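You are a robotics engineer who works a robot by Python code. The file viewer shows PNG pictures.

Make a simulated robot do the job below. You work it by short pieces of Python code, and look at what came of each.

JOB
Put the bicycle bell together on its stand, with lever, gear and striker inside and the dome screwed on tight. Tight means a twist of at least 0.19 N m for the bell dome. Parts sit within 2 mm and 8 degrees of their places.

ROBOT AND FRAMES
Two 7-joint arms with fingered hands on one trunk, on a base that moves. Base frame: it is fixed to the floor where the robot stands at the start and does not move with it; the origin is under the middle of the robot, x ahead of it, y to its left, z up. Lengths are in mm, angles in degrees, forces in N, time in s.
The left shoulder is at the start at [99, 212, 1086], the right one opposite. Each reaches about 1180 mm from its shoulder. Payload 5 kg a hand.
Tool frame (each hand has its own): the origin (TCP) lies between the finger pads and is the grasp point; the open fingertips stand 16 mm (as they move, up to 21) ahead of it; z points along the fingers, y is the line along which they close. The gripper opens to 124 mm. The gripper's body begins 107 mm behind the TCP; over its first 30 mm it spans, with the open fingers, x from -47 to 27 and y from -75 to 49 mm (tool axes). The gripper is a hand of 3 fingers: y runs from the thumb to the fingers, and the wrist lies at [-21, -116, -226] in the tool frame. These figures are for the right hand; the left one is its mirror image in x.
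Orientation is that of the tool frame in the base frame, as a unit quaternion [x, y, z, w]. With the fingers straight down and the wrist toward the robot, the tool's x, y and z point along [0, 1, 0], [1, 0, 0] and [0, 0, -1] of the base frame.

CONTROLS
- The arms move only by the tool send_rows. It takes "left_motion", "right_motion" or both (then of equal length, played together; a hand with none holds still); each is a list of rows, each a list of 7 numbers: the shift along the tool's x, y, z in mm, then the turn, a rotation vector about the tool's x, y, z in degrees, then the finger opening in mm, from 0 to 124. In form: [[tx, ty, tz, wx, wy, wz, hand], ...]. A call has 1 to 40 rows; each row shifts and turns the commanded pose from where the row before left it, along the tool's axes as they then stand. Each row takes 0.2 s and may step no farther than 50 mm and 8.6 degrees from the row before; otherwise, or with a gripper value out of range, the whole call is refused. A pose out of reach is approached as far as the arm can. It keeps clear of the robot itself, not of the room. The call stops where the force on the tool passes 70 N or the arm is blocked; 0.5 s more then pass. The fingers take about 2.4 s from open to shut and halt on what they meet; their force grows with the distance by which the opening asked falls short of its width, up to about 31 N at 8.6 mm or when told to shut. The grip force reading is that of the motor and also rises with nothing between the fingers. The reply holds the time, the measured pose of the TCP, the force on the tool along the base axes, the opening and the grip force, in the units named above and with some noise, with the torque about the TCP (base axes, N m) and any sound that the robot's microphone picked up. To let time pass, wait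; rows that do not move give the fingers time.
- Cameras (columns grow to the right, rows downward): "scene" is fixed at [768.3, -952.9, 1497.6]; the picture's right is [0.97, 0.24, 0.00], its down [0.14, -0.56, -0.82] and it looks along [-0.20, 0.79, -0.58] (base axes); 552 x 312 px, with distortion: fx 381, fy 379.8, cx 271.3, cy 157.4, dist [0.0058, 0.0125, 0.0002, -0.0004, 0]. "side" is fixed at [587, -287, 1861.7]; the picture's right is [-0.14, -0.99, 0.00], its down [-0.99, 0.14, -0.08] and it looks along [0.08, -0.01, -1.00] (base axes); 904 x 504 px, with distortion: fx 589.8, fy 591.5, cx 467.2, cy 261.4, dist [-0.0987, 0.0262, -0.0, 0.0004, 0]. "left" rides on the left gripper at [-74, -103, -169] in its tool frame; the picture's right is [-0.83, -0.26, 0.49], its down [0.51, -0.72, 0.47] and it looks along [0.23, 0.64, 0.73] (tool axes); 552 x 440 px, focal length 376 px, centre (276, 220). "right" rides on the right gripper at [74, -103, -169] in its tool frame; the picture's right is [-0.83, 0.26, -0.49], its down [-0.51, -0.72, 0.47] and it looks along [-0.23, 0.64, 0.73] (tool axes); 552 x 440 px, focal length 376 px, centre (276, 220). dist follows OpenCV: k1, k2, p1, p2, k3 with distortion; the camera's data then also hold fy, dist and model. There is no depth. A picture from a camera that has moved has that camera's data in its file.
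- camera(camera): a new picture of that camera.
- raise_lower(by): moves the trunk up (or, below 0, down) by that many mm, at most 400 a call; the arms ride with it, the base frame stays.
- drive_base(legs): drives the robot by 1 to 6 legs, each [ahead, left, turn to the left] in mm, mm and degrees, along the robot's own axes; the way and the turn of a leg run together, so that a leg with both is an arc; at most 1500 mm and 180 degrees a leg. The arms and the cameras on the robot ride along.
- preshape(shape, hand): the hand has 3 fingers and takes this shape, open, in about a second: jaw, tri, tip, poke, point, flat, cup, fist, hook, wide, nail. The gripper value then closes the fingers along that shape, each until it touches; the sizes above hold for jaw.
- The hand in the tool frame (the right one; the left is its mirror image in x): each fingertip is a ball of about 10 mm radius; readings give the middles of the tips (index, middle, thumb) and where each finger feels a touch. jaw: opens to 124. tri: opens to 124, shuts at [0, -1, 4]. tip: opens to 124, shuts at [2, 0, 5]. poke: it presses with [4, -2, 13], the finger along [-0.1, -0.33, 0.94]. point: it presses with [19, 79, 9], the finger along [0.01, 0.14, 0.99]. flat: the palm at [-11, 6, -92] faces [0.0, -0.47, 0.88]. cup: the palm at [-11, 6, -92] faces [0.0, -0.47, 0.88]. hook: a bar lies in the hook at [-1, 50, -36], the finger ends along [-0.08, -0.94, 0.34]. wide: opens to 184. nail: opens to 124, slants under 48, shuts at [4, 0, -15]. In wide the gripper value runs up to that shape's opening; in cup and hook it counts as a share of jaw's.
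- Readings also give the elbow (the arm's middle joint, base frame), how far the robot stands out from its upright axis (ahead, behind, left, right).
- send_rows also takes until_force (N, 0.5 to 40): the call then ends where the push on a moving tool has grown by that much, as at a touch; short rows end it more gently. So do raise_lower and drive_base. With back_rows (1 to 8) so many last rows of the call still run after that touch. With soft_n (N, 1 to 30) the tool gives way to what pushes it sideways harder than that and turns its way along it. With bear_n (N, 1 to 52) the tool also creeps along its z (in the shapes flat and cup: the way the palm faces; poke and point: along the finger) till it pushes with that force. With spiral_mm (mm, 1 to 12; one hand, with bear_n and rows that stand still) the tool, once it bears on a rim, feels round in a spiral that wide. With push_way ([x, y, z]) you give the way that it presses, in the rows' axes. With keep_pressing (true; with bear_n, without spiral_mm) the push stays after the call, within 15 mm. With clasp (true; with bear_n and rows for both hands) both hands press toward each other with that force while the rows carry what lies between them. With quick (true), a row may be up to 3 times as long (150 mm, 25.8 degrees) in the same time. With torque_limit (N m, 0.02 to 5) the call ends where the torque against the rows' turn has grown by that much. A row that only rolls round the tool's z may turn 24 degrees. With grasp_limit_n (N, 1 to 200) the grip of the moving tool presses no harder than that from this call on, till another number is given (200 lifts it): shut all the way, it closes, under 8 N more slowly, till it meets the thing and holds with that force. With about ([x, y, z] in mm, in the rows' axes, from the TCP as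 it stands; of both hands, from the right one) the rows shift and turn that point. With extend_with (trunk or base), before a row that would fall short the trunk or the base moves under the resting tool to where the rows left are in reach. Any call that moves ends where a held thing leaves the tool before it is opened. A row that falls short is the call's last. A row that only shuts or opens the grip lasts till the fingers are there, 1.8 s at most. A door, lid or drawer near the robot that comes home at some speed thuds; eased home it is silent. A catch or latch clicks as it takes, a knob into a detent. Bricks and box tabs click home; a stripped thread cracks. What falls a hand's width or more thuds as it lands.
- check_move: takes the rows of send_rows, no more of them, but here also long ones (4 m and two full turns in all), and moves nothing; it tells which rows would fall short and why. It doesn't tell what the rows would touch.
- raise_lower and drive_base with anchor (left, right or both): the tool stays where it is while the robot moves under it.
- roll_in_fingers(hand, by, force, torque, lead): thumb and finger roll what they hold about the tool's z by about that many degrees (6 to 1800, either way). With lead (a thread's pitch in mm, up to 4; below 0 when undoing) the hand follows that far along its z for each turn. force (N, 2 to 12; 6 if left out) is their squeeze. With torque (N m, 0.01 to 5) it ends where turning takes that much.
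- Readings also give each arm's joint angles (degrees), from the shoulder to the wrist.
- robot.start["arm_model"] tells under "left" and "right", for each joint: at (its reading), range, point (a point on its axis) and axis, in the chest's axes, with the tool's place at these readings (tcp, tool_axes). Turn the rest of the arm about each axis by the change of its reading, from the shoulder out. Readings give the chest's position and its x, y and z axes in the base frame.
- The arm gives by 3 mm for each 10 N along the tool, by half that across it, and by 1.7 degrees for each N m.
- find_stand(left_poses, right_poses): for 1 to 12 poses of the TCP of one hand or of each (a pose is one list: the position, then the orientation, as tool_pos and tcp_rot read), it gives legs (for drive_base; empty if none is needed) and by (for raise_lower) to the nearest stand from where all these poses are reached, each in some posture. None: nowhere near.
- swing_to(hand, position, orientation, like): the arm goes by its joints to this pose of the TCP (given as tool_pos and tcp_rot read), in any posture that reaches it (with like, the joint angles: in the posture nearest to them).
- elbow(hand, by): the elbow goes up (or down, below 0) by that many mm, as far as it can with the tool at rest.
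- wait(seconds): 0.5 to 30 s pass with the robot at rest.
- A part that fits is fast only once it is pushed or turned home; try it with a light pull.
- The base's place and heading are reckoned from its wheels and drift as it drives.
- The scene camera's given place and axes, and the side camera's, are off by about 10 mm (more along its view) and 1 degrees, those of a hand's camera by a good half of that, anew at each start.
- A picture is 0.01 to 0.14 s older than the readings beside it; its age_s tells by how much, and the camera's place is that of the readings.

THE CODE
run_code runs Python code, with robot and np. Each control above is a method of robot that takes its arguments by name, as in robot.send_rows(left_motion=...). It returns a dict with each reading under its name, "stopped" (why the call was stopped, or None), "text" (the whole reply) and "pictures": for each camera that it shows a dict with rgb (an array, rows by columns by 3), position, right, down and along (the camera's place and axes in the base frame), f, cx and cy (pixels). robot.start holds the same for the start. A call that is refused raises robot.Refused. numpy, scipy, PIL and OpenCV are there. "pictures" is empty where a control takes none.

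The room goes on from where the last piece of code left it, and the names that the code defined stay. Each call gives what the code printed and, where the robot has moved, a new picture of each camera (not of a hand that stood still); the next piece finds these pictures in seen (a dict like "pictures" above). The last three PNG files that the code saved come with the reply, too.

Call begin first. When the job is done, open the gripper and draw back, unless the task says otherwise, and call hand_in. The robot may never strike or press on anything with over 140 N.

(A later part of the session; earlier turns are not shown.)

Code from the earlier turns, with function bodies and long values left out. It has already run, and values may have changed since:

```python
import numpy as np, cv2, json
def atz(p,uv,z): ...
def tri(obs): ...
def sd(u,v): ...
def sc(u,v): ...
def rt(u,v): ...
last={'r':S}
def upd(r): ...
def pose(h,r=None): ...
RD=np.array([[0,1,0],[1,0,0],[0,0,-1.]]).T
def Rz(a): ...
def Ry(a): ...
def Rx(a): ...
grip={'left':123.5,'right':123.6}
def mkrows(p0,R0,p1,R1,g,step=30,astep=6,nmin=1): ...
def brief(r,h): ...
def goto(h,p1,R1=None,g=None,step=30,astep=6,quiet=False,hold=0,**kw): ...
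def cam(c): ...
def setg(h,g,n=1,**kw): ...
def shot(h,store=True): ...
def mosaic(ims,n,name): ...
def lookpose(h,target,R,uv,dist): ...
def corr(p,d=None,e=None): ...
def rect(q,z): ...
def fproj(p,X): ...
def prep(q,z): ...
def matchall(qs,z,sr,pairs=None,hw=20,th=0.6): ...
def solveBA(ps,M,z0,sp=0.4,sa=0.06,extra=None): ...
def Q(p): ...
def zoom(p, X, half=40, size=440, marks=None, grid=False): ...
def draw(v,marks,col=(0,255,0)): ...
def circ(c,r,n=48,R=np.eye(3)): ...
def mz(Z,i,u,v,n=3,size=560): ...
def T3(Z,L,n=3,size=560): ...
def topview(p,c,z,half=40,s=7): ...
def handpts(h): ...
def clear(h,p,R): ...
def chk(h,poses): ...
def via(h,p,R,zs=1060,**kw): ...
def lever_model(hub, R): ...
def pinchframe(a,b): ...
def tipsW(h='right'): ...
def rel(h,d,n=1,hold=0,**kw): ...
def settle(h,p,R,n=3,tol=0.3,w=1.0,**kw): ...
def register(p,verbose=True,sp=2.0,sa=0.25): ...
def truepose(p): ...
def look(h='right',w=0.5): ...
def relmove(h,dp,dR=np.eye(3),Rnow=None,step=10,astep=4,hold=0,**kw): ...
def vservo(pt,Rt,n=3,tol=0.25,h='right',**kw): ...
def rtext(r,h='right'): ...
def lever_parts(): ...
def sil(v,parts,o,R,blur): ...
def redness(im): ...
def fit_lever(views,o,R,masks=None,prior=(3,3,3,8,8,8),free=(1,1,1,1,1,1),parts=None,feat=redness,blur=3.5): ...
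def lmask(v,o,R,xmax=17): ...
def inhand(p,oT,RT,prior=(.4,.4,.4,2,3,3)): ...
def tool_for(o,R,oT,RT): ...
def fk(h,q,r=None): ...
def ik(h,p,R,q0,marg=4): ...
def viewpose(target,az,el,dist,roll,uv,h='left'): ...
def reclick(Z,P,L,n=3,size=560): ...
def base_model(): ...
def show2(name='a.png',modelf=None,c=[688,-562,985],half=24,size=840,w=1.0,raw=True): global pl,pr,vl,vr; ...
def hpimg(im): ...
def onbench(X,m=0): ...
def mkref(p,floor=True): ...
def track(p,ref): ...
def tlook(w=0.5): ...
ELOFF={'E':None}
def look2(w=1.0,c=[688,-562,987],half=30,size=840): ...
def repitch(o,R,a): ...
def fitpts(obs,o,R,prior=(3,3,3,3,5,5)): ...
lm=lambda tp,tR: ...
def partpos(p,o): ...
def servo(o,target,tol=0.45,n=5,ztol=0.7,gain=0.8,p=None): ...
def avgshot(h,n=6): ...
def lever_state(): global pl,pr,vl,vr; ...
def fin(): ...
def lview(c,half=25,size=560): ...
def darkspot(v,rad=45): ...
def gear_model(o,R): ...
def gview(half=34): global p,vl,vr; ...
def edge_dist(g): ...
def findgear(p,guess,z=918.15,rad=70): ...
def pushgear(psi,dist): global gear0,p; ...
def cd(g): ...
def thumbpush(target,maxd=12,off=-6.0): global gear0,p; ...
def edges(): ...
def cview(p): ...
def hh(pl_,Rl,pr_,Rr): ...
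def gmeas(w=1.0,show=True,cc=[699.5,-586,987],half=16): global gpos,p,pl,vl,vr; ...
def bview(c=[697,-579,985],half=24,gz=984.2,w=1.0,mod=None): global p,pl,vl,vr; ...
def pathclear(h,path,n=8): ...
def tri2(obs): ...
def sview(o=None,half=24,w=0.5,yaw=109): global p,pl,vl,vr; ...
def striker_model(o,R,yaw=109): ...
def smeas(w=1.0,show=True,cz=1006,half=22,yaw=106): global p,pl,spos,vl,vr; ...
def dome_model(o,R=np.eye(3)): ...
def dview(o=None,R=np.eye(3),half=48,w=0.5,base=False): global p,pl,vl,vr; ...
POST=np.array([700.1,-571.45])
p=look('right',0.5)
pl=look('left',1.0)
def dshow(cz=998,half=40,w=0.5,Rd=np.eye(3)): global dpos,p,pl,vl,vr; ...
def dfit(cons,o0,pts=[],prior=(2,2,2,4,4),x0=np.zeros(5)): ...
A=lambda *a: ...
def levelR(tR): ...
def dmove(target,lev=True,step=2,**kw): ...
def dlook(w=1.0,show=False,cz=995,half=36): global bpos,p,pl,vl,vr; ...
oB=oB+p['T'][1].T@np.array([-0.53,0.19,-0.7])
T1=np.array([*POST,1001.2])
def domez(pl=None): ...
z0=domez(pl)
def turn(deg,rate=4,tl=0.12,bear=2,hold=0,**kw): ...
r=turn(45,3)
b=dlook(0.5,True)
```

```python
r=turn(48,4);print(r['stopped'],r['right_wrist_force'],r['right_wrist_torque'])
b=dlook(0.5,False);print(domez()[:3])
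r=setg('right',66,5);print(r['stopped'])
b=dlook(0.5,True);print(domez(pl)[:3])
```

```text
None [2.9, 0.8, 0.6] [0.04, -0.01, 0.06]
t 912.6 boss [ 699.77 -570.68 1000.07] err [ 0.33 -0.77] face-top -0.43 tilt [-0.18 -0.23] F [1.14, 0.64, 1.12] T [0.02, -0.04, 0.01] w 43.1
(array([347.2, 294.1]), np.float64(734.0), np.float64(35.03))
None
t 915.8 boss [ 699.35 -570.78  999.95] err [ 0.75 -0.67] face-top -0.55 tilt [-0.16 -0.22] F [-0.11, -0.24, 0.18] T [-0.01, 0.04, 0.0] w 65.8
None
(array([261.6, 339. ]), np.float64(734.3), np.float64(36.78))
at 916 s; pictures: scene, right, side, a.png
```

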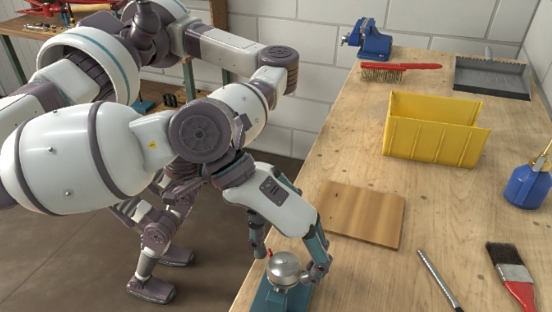

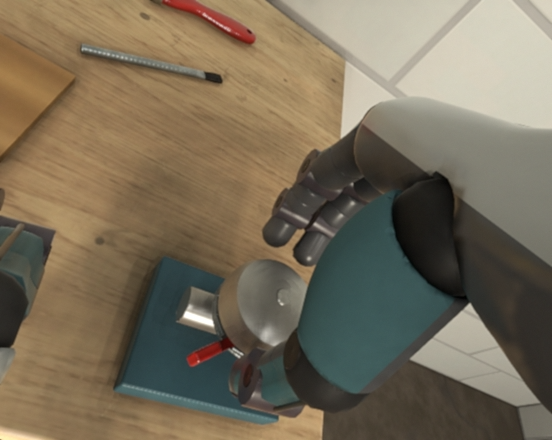

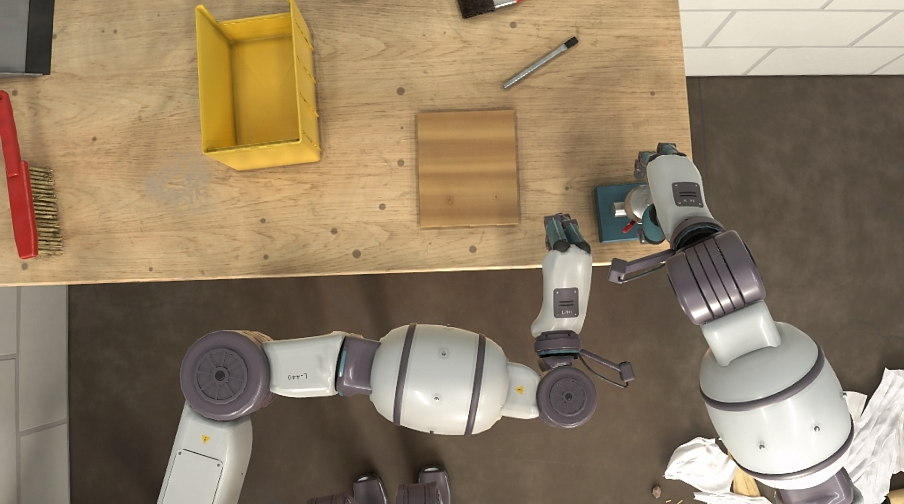

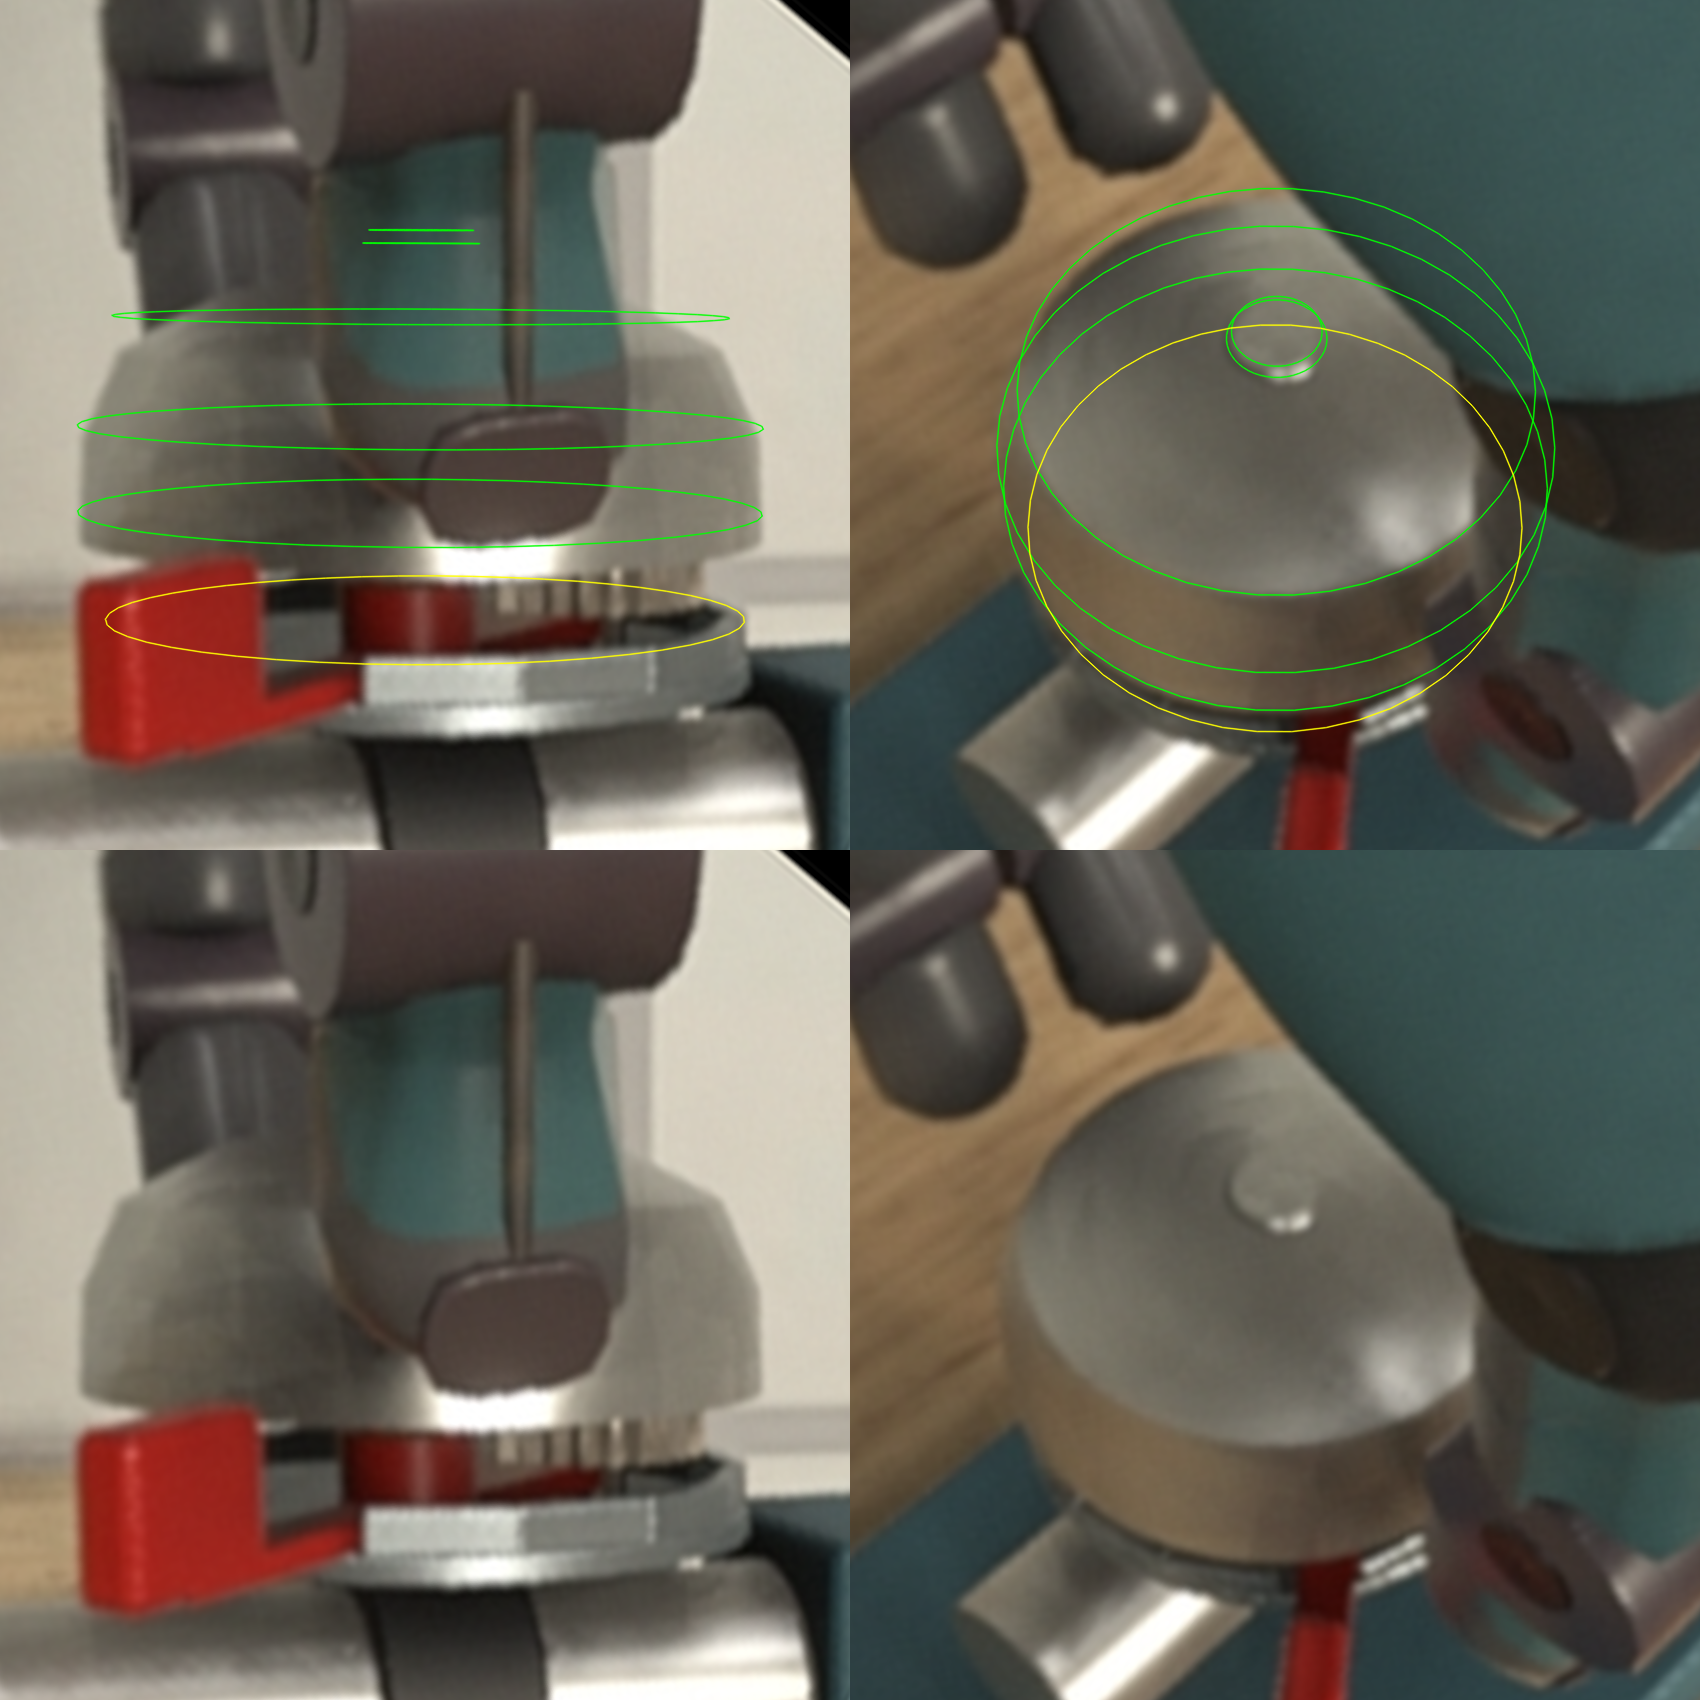

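```python
PS0,PS1=78,-12
def yawof(R): return np.degrees(np.arctan2(R[1,1],R[0,1]))
def home(psi,z,n=1,tol=0.6,rate=7):
    global p
    Rt=Rz(psi)@RD;tg=np.array([*POST,z])-Rt@np.array([-0.4,-0.4,0])
    p=look('right',0.5);tp,tR=p['T']
    r=relmove('right',tg-tp,Rt@tR.T,tR,step=3,astep=rate)
    if r['stopped']:print('STOP',r['stopped']);return False
    for i in range(n+1):
        p=look('right',0.5 if i else 1.0);tp,tR=p['T'];d=tg-tp
        if i==n or np.linalg.norm(d)<tol:break
        r=relmove('right',d*0.8,Rt@tR.T,tR,step=1.5)
    return np.linalg.norm(d)<2.5
ZH=[]
def stroke(z,deg=90,rate=5,tl=0.12,gl=5):
    global p
    ok=home(PS0,z)
    dz=domez();ZH.append(dz[2])
    if not ok:print('not home',p['T'][0]);return None
    r=setg('right',0,4,grasp_limit_n=gl);r=upd(robot.wait(seconds=0.5));F0=r['right_mean force'];y0=yawof(pose('right')[1])
    r=turn(deg,rate,tl=tl,bear=0)
    print('t',r['t'],'height',dz[:3],'F0',F0,'turned %.1f'%(y0-yawof(pose('right')[1])),'F',r['right_wrist_force'],'T',r['right_wrist_torque'],'w',r['right_grip_width'],'touch z',[t and t[2] for t in r.get('right_touch',[])],'stop',r['stopped'],[k for k in r if 'sound' in k or 'heard' in k])
    return r
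r=stroke(1000.5)
print(r['text'])
r=setg('right',66,4)
ok=home(PS0,1000.5);b=dlook(0.5,True);print(domez(pl)[:3])
```

```text
t 929.0 height (array([279.9, 279.8]), np.float64(733.9), np.float64(38.48)) F0 [0.18, 2.11, 0.76] turned 90.4 F [3.8, 0.3, 1.7] T [-0.05, -0.07, 0.02] w 48.1 touch z [7.0, 7.9, 6.8] stop None []
t: 929.0
left_tool_pos: [684.2, -440.8, 963.6]
left_tcp_rot: [0.693, 0.621, 0.252, 0.267]
left_wrist_force: [0.2, 0.4, -0.2]
left_wrist_torque: [-0.01, 0.02, -0.01]
left_grip_width: 8.7
left_grip_force: 0.0
left_shape: tip
left_fingertips: [[-2.5, 14.9, 5.2], [12.5, -4.0, -57.3], [0.2, -15.9, 4.1]]
left_joint angles: [122.3, -17.2, -92.7, 89.6, 7.1, -100.7, 92.6]
left_elbow: [545.1, 37.8, 1064.2]
right_tool_pos: [700.2, -571.8, 1002.7]
right_tcp_rot: [0.778, 0.628, 0.003, 0.004]
right_wrist_force: [3.8, 0.3, 1.7]
right_wrist_torque: [-0.05, -0.07, 0.02]
right_grip_width: 48.1
right_grip_force: 4.9
right_shape: tri
right_fingertips: [[11.9, 31.7, 5.1], [-13.6, 34.4, 3.7], [-0.7, -34.8, 3.9]]
right_touch: [[9.0, 26.0, 7.0], [-10.4, 26.9, 7.9], [-0.4, -26.6, 6.8]]
right_joint angles: [-6.9, 95.4, 55.7, 105.6, 77.0, -69.6, 34.2]
right_elbow: [163.3, -687.1, 1136.6]
right joints allow a turn about the tool's z of: [160.0, -180.0]
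trunk travel left (down, up): [-283.0, 280.0]
robot x, y, heading: [-2.8, 1.1, -0.0]
stands out: [777.0, 296.0, 295.0, 761.0]
chest position: [81.0, -0.6, 1105.1]
chest axes: [[0.8113, -0.0002, -0.5846], [0.0, 1.0, -0.0004], [0.5846, 0.0003, 0.8113]]
t 937.1 boss [ 700.41 -572.33  994.11] err [-0.31  0.88] face-top -6.39 tilt [2.46 0.71] F [0.21, -0.27, -0.43] T [-0.04, 0.0, -0.03] w 65.9
None
(array([282.2, 282. ]), np.float64(734.0), np.float64(38.3))
at 938 s; pictures: scene, right, side, a.png
```

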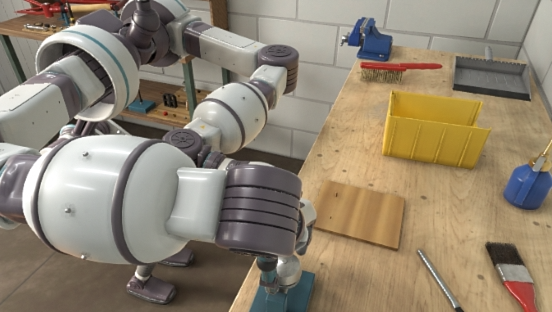

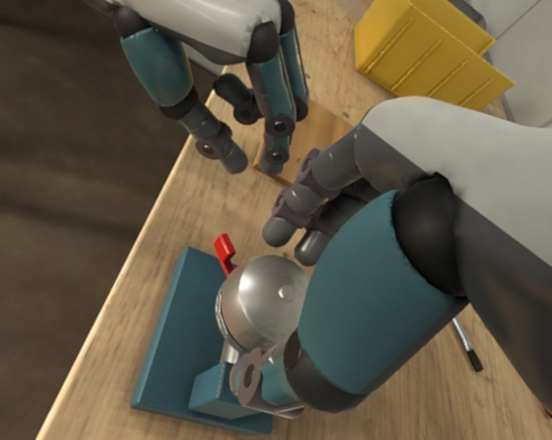

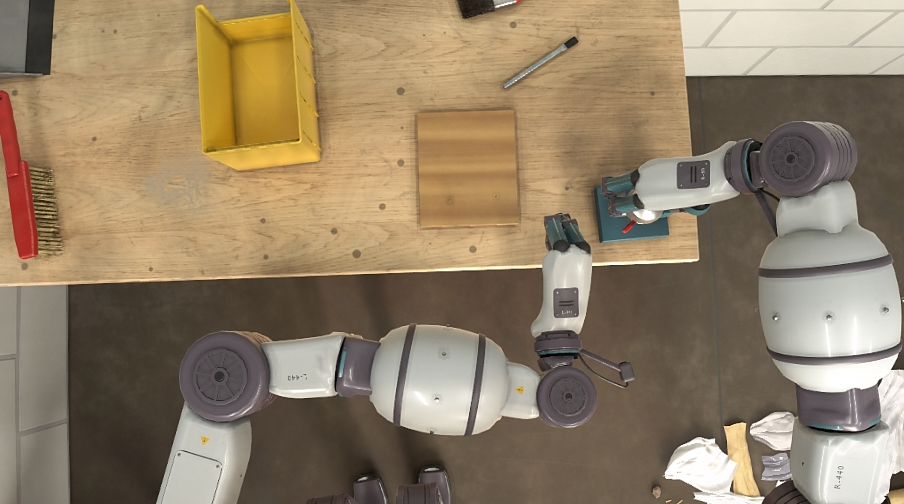

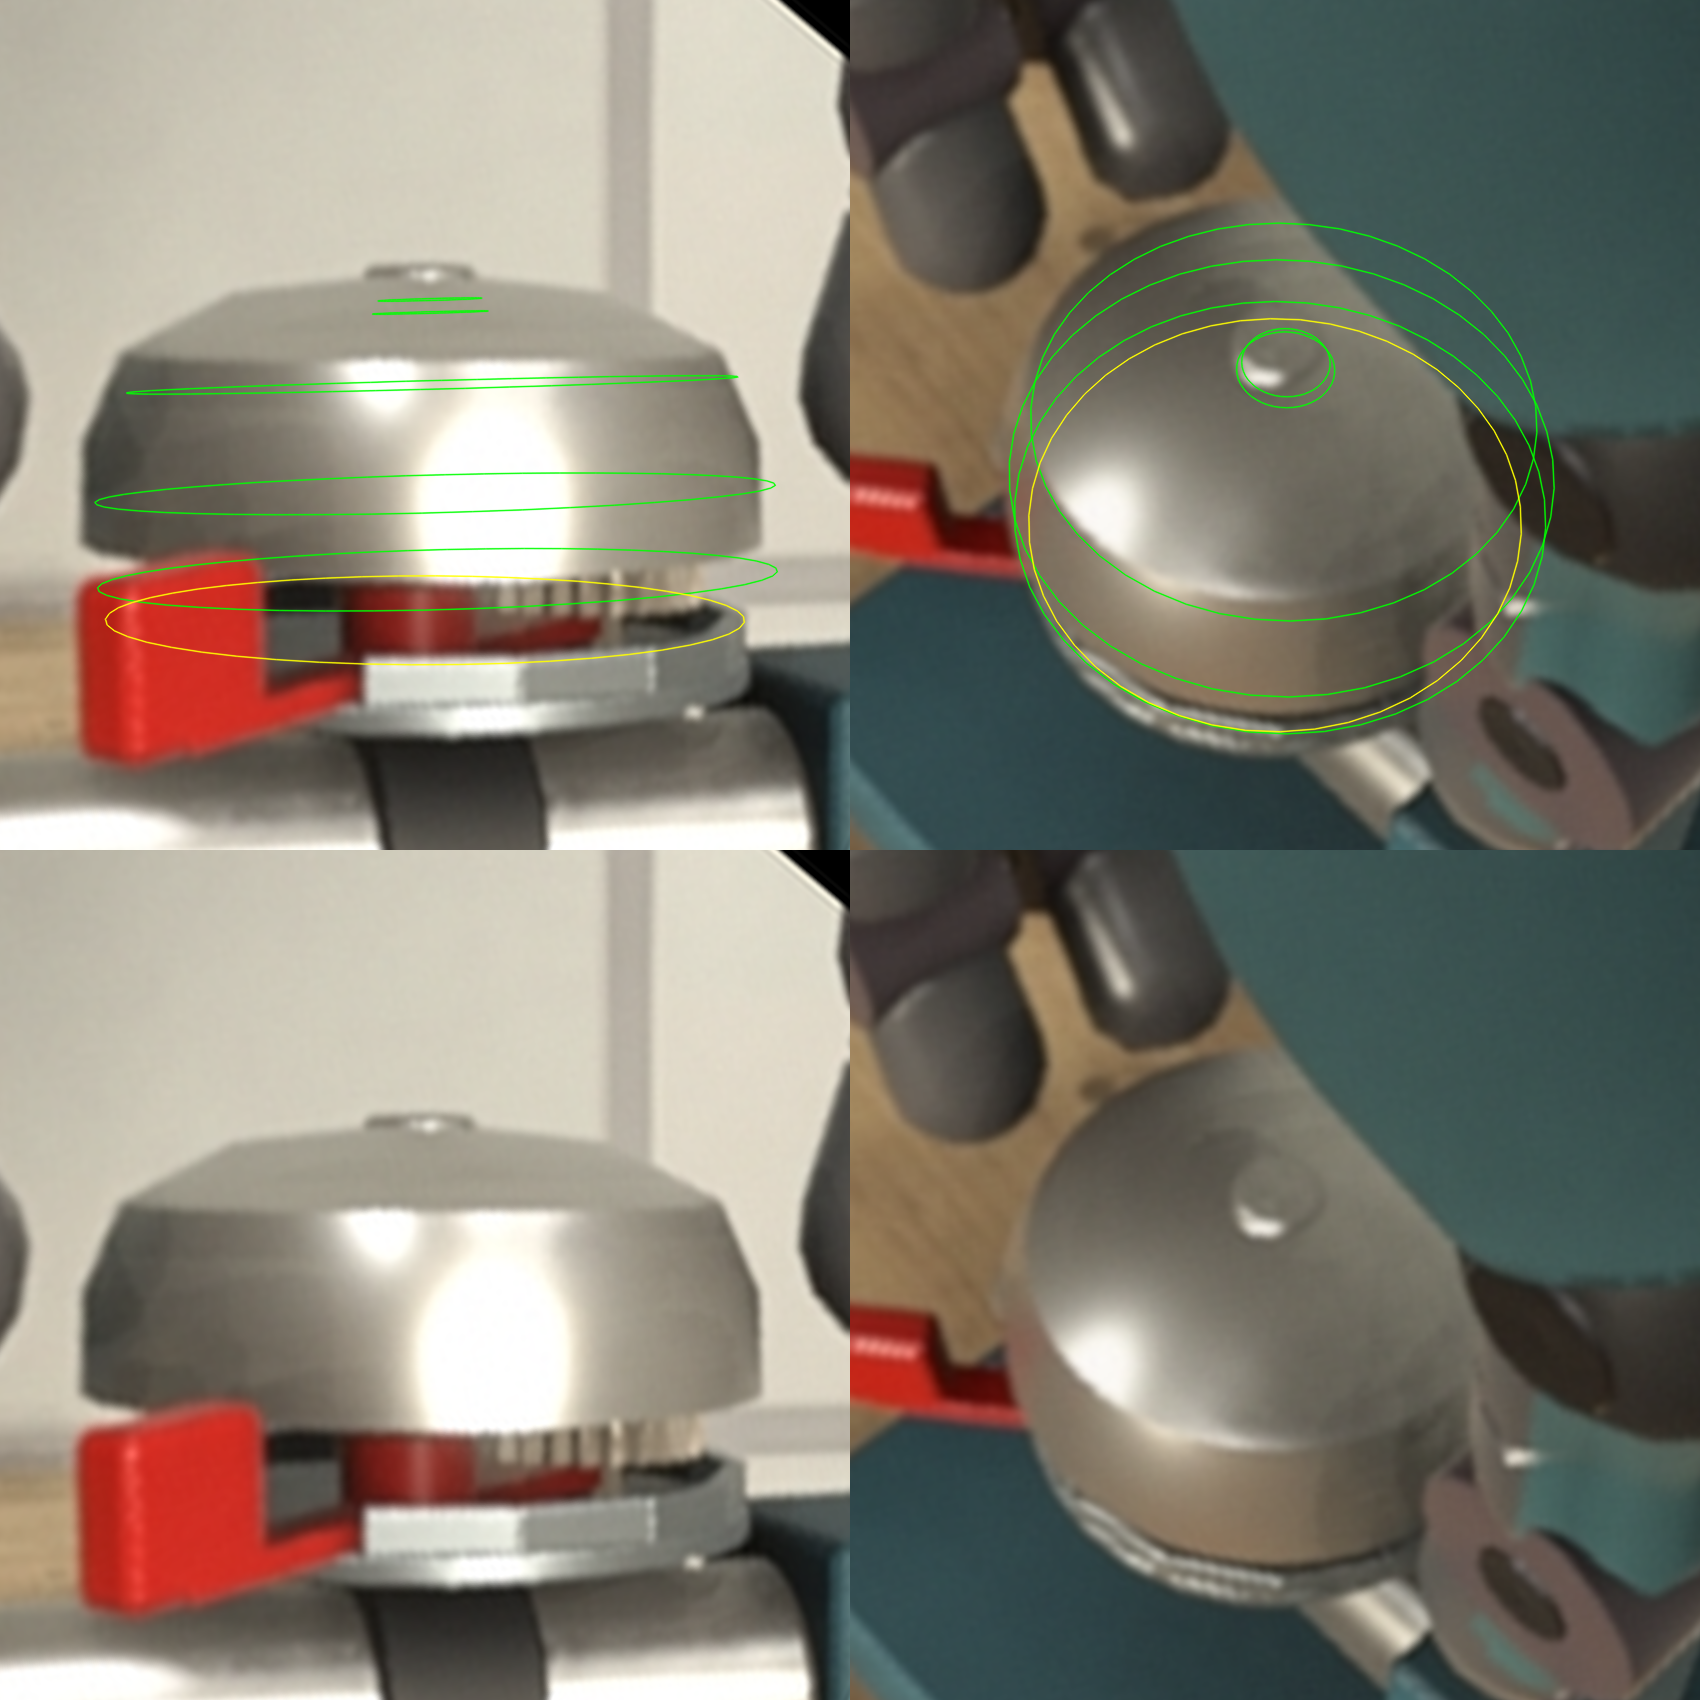

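```python
cT=np.array([-0.4,-1.2,0])
def home(psi,z,n=1,tol=0.7,rate=7):
    global p
    Rt=Rz(psi)@RD;tg=np.array([*POST,z])-Rt@cT
    p=look('right',0.5);tp,tR=p['T']
    if np.linalg.norm(tg-tp)<1.0 and abs(yawof(tR)-psi)<1:return True
    r=relmove('right',tg-tp,Rt@tR.T,tR,step=3,astep=rate)
    if r['stopped']:print('STOP',r['stopped']);return False
    for i in range(n+1):
        p=look('right',0.5);tp,tR=p['T'];d=tg-tp
        if i==n or np.linalg.norm(d)<tol:break
        r=relmove('right',d*0.8,Rt@tR.T,tR,step=1.5)
    return np.linalg.norm(d)<2.5
zc=1000.0
def strokes(n):
    global zc
    for k in range(n):
        r=stroke(zc)
        if r is None or r['stopped'] or r['right_wrist_torque'][2]>0.1 or 'sound' in r['text']:
            print(r and r['text'][-400:]);return False
        setg('right',66,4);zc-=0.19
    return True
if strokes(4): home(PS0,zc)
b=dlook(0.5,True);print(domez(pl)[:3])
```

```text
t 945.8 height (array([282.2, 282.3]), np.float64(734.3), np.float64(38.3)) F0 [-0.47, 0.37, 0.35] turned 89.5 F [0.0, 1.9, 2.7] T [0.01, 0.02, 0.04] w 46.6 touch z [7.9, 7.8, 7.1] stop None []
t 959.6 height (array([284.6, 284.8]), np.float64(734.2), np.float64(38.1)) F0 [0.02, 0.78, 0.72] turned 90.4 F [0.9, 0.1, 3.1] T [0.05, -0.03, 0.02] w 47.7 touch z [8.0, 8.1, 5.7] stop None []
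t 973.2 height (array([287.2, 287.5]), np.float64(734.6), np.float64(37.9)) F0 [-0.18, -0.44, 0.55] turned 90.2 F [2.0, 3.2, 0.7] T [-0.01, 0.02, 0.01] w 49.1 touch z [6.9, 7.7, 6.1] stop None []
t 987.2 height (array([289.1, 289.2]), np.float64(733.9), np.float64(37.69)) F0 [0.25, 1.59, 0.48] turned 90.2 F [4.1, 1.4, 4.2] T [-0.01, -0.06, 0.07] w 47.1 touch z [7.7, 8.4, 6.7] stop None []
t 995.8 boss [ 700.18 -570.65  992.09] err [-0.08 -0.8 ] face-top -8.41 tilt [2.64 0.79] F [-0.21, -0.17, 0.15] T [0.01, 0.01, 0.0] w 65.7
None
(array([291.6, 291.7]), np.float64(734.1), np.float64(37.5))
at 996 s; pictures: scene, side, a.png
```

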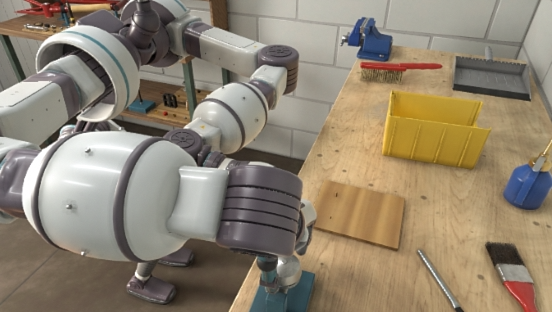

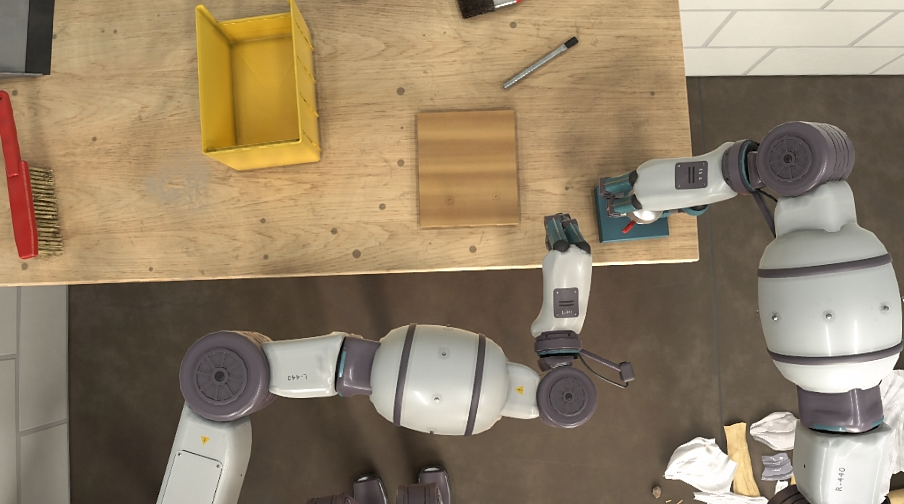

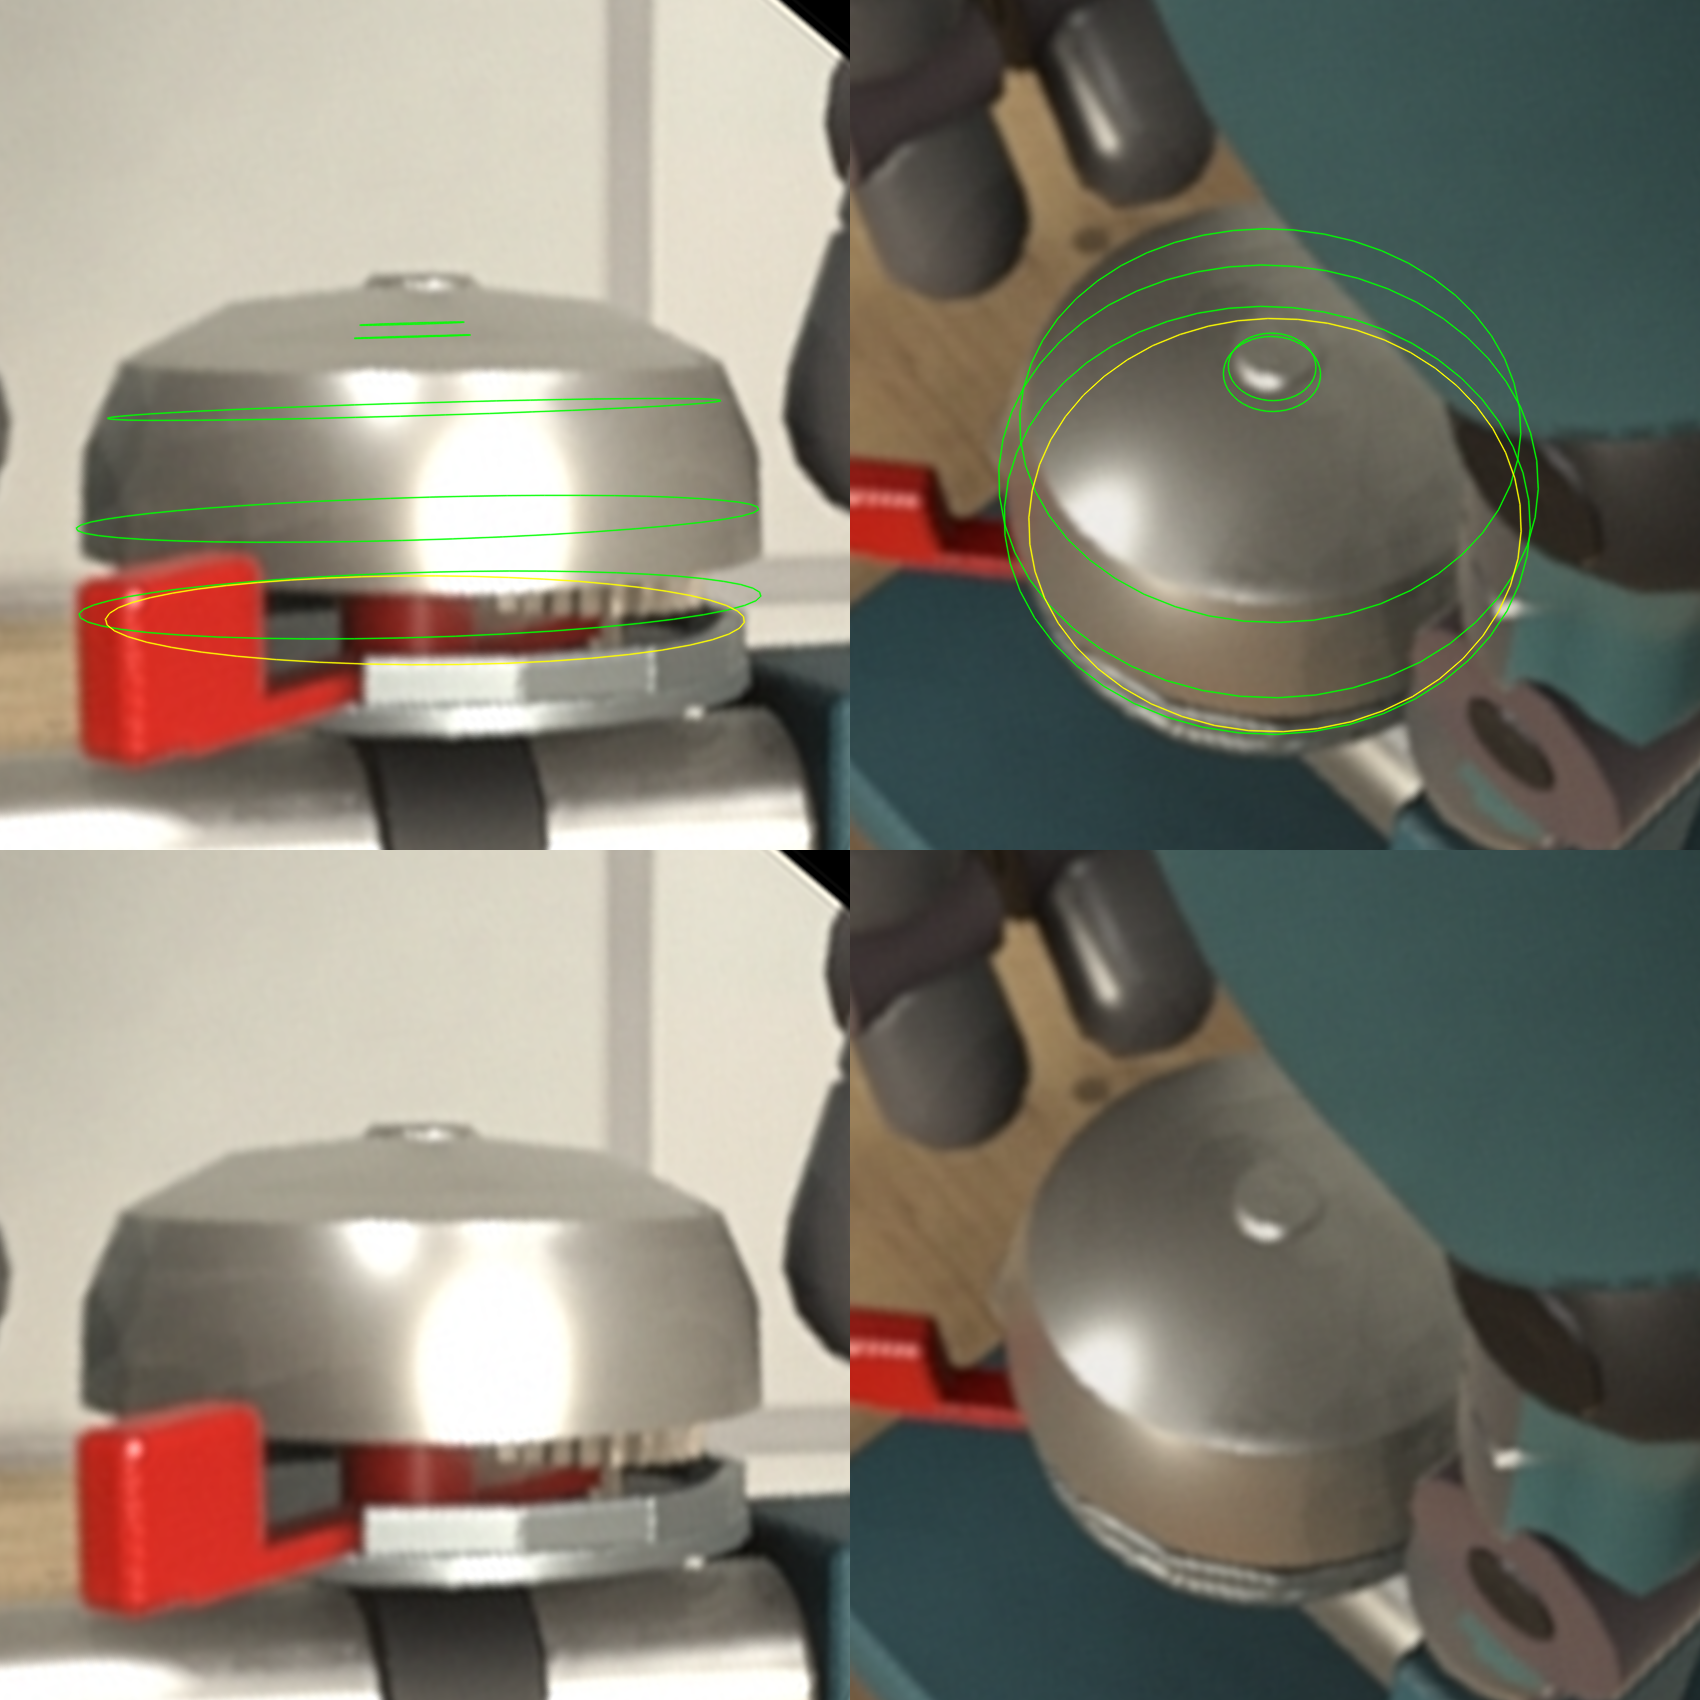

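```python
zc=999.2
if strokes(5):
    home(PS0,zc);b=dlook(0.5,True);print(domez(pl)[:3])
else:
    b=dlook(0.5,True)
```

```text
t 1005.6 height (array([291.4, 291.5]), np.float64(734.0), np.float64(37.5)) F0 [-0.49, 0.21, 0.29] turned 90.0 F [-0.3, -0.2, 3.3] T [0.05, -0.08, 0.01] w 47.2 touch z [7.4, 6.6, 7.0] stop None []
t 1019.7 height (array([294.2, 294.3]), np.float64(734.3), np.float64(37.29)) F0 [-0.02, 0.4, 0.14] turned 90.1 F [1.2, 0.7, 1.1] T [0.02, 0.03, 0.06] w 47.6 touch z [7.0, 6.2, 7.1] stop None []
t 1033.9 height (array([296.5, 296.4]), np.float64(734.0), np.float64(37.08)) F0 [-0.83, 0.41, -0.33] turned 90.4 F [0.5, 0.0, 2.4] T [-0.04, 0.02, 0.01] w 47.9 touch z [8.1, 7.1, 6.8] stop None []
t 1047.5 height (array([298.8, 298.7]), np.float64(734.1), np.float64(36.9)) F0 [0.29, 1.16, -0.15] turned 90.4 F [1.9, 1.4, 1.1] T [-0.01, -0.06, 0.03] w 48.5 touch z [7.5, 7.1, 6.5] stop None []
t 1061.3 height (array([301.2, 301.1]), np.float64(734.5), np.float64(36.73)) F0 [0.66, -0.47, 0.51] turned 89.7 F [3.0, 3.9, 0.3] T [0.01, -0.02, 0.05] w 49.3 touch z [7.1, 6.9, 5.7] stop None []
t 1069.0 boss [ 700.08 -570.96  991.59] err [ 0.02 -0.49] face-top -8.91 tilt [2.39 0.74] F [-0.11, 0.08, -0.13] T [0.03, -0.02, 0.0] w 65.4
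None
(array([303.7, 303.5]), np.float64(734.2), np.float64(36.49))
at 1070 s; pictures: scene, side, a.png
```

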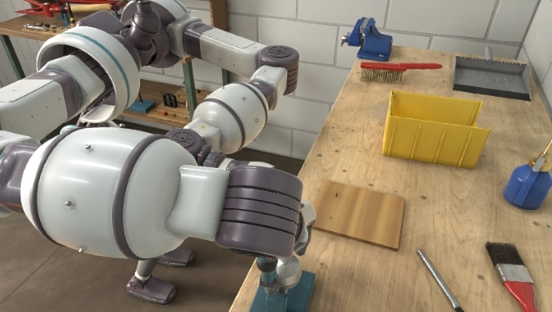

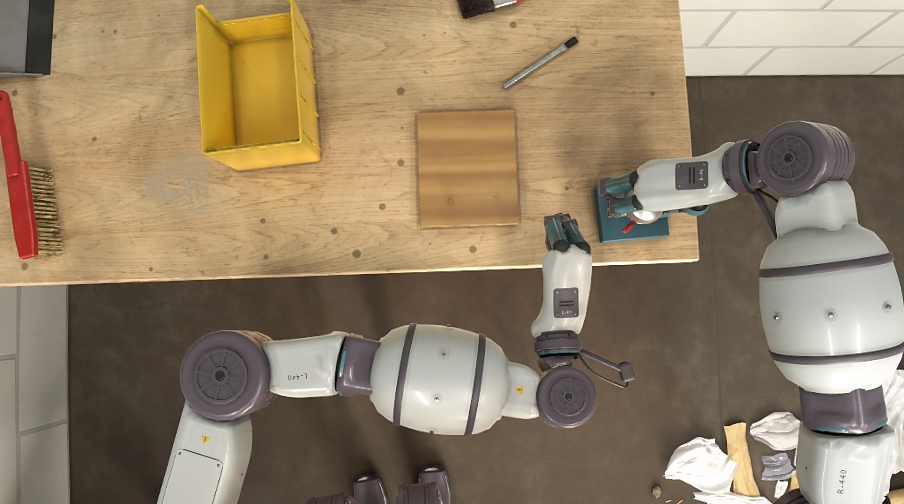

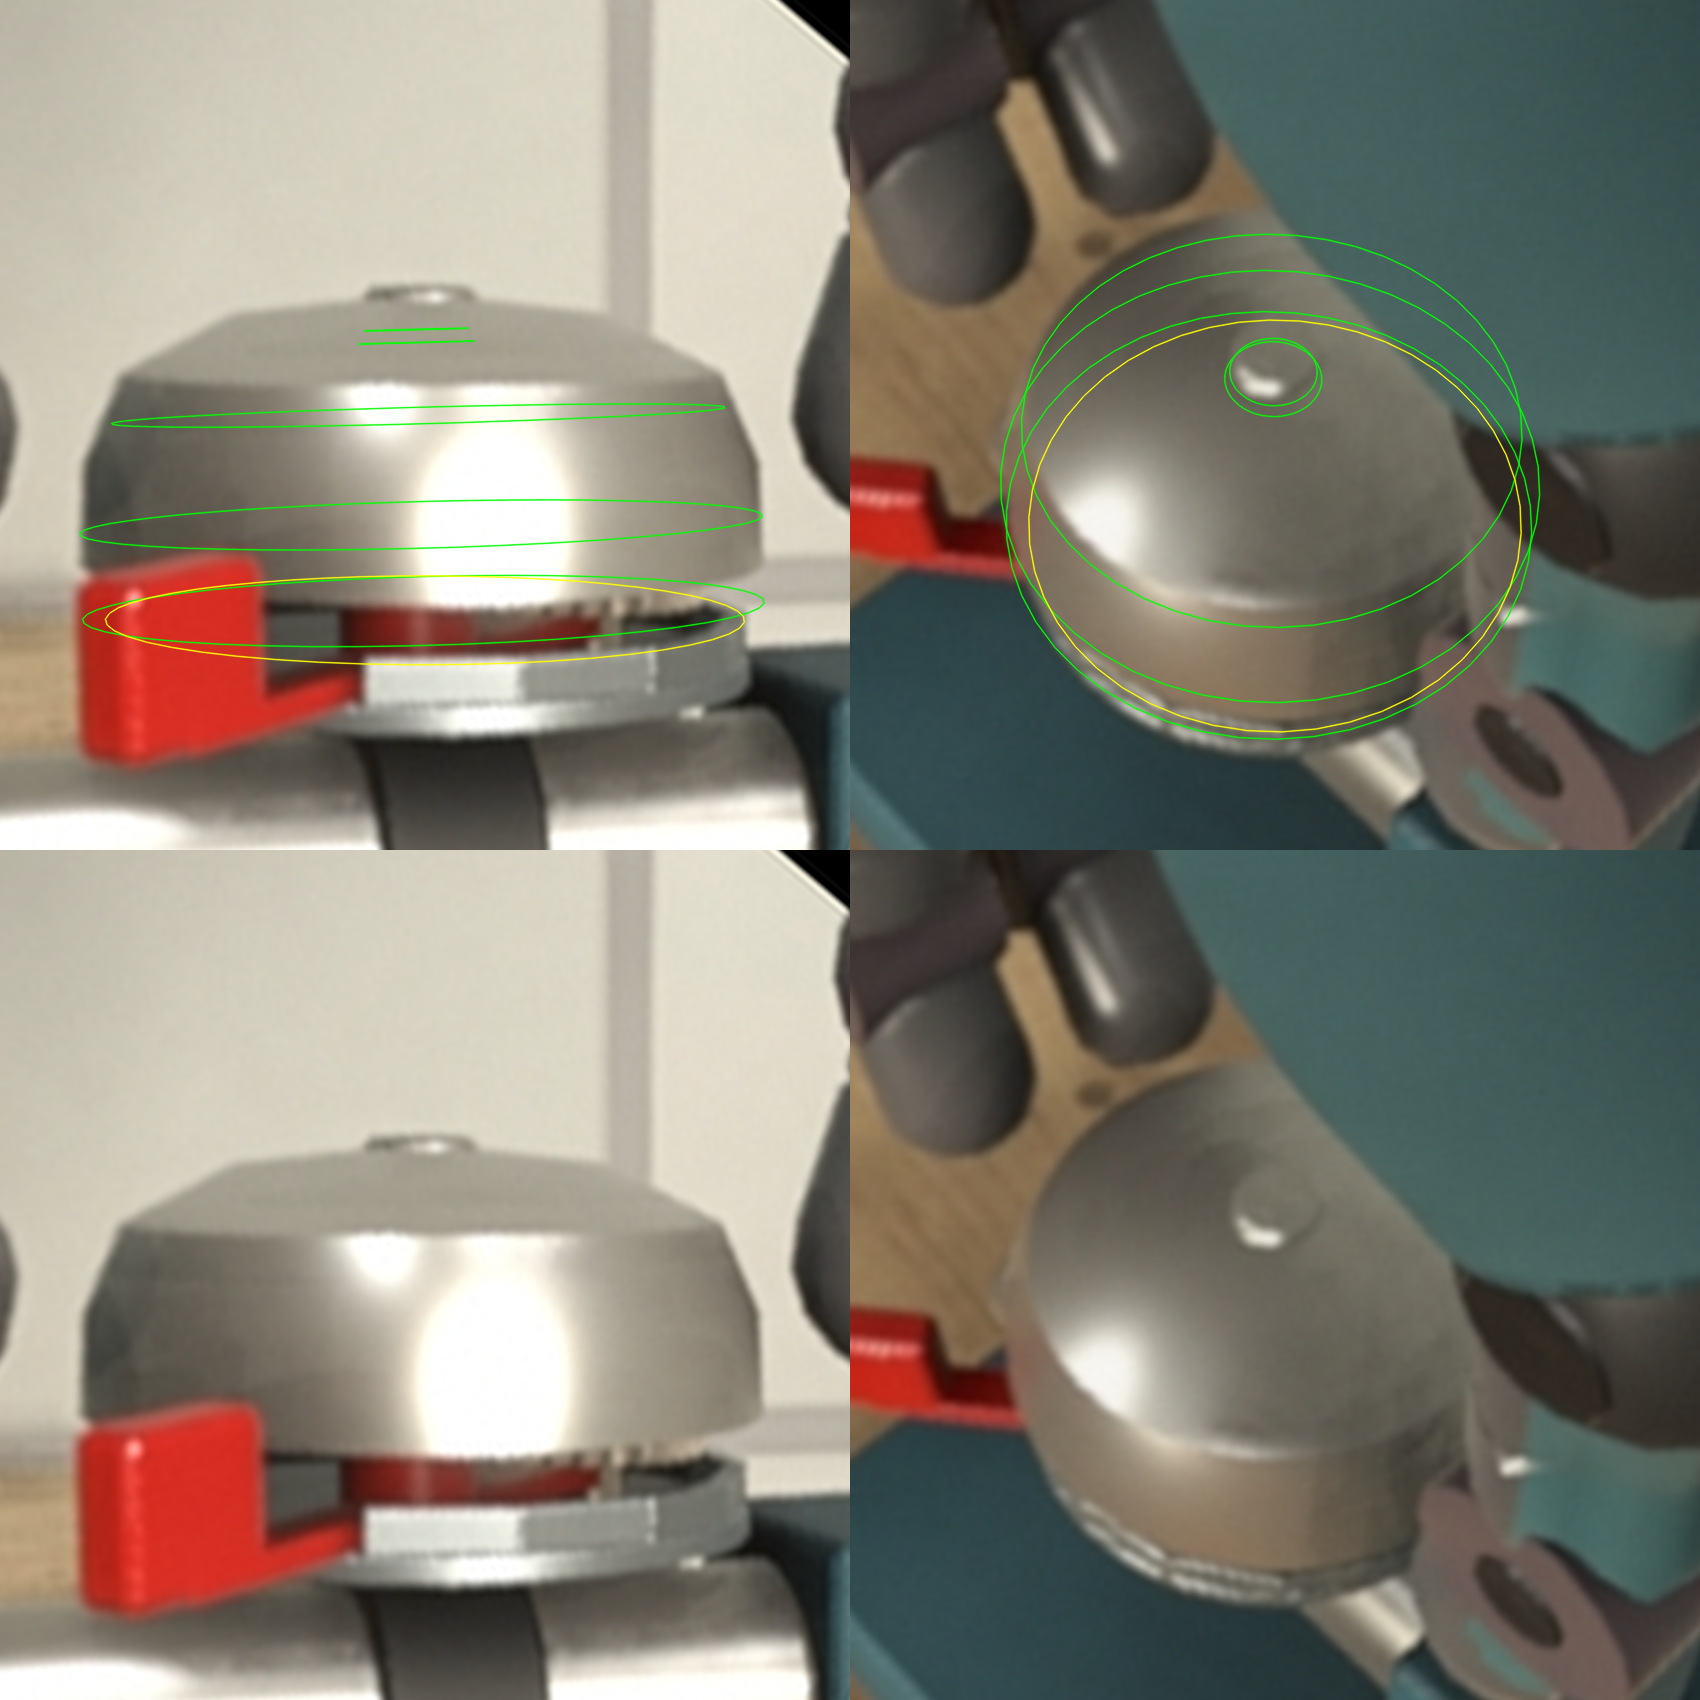

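```python
def strokes(n,rate=3):
    global zc
    for k in range(n):
        r=stroke(zc,rate=rate)
        if r is None or r['stopped'] or r['right_wrist_torque'][2]>0.1 or 'sound' in r['text']:
            print(r and r['text'][-600:]);return False
        setg('right',66,4);zc-=0.2
    return True
print(zc)
if strokes(3):
    home(PS0,zc);b=dlook(0.5,True);print(domez(pl)[:3])
else:
    b=dlook(0.5,True)
```

```text
998.2499999999998
t 1079.0 height (array([303.6, 303.8]), np.float64(734.4), np.float64(36.5)) F0 [-0.55, 0.81, 1.47] turned 90.2 F [1.5, 0.7, 1.2] T [0.0, -0.05, 0.03] w 48.4 touch z [7.1, 6.9, 6.2] stop None []
t 1095.4 height (array([305.9, 306.1]), np.float64(734.3), np.float64(36.3)) F0 [-0.42, 1.15, 0.59] turned 89.9 F [2.8, -0.1, -0.5] T [0.01, -0.04, 0.04] w 47.9 touch z [8.5, 7.6, 5.5] stop None []
t 1111.7 height (array([308.4, 308.3]), np.float64(734.2), np.float64(36.09)) F0 [0.86, 1.19, 0.43] turned 89.7 F [1.6, 1.1, 1.9] T [-0.01, 0.05, 0.08] w 48.9 touch z [7.7, 7.3, 7.4] stop None []
t 1118.3 boss [ 699.91 -571.47  991.2 ] err [0.19 0.02] face-top -9.30 tilt [2.88 0.5 ] F [-0.27, -0.05, 0.0] T [-0.01, 0.02, -0.04] w 65.5
None
(array([310.4, 310.2]), np.float64(734.1), np.float64(35.91))
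at 1119 s; pictures: scene, side, a.png
```

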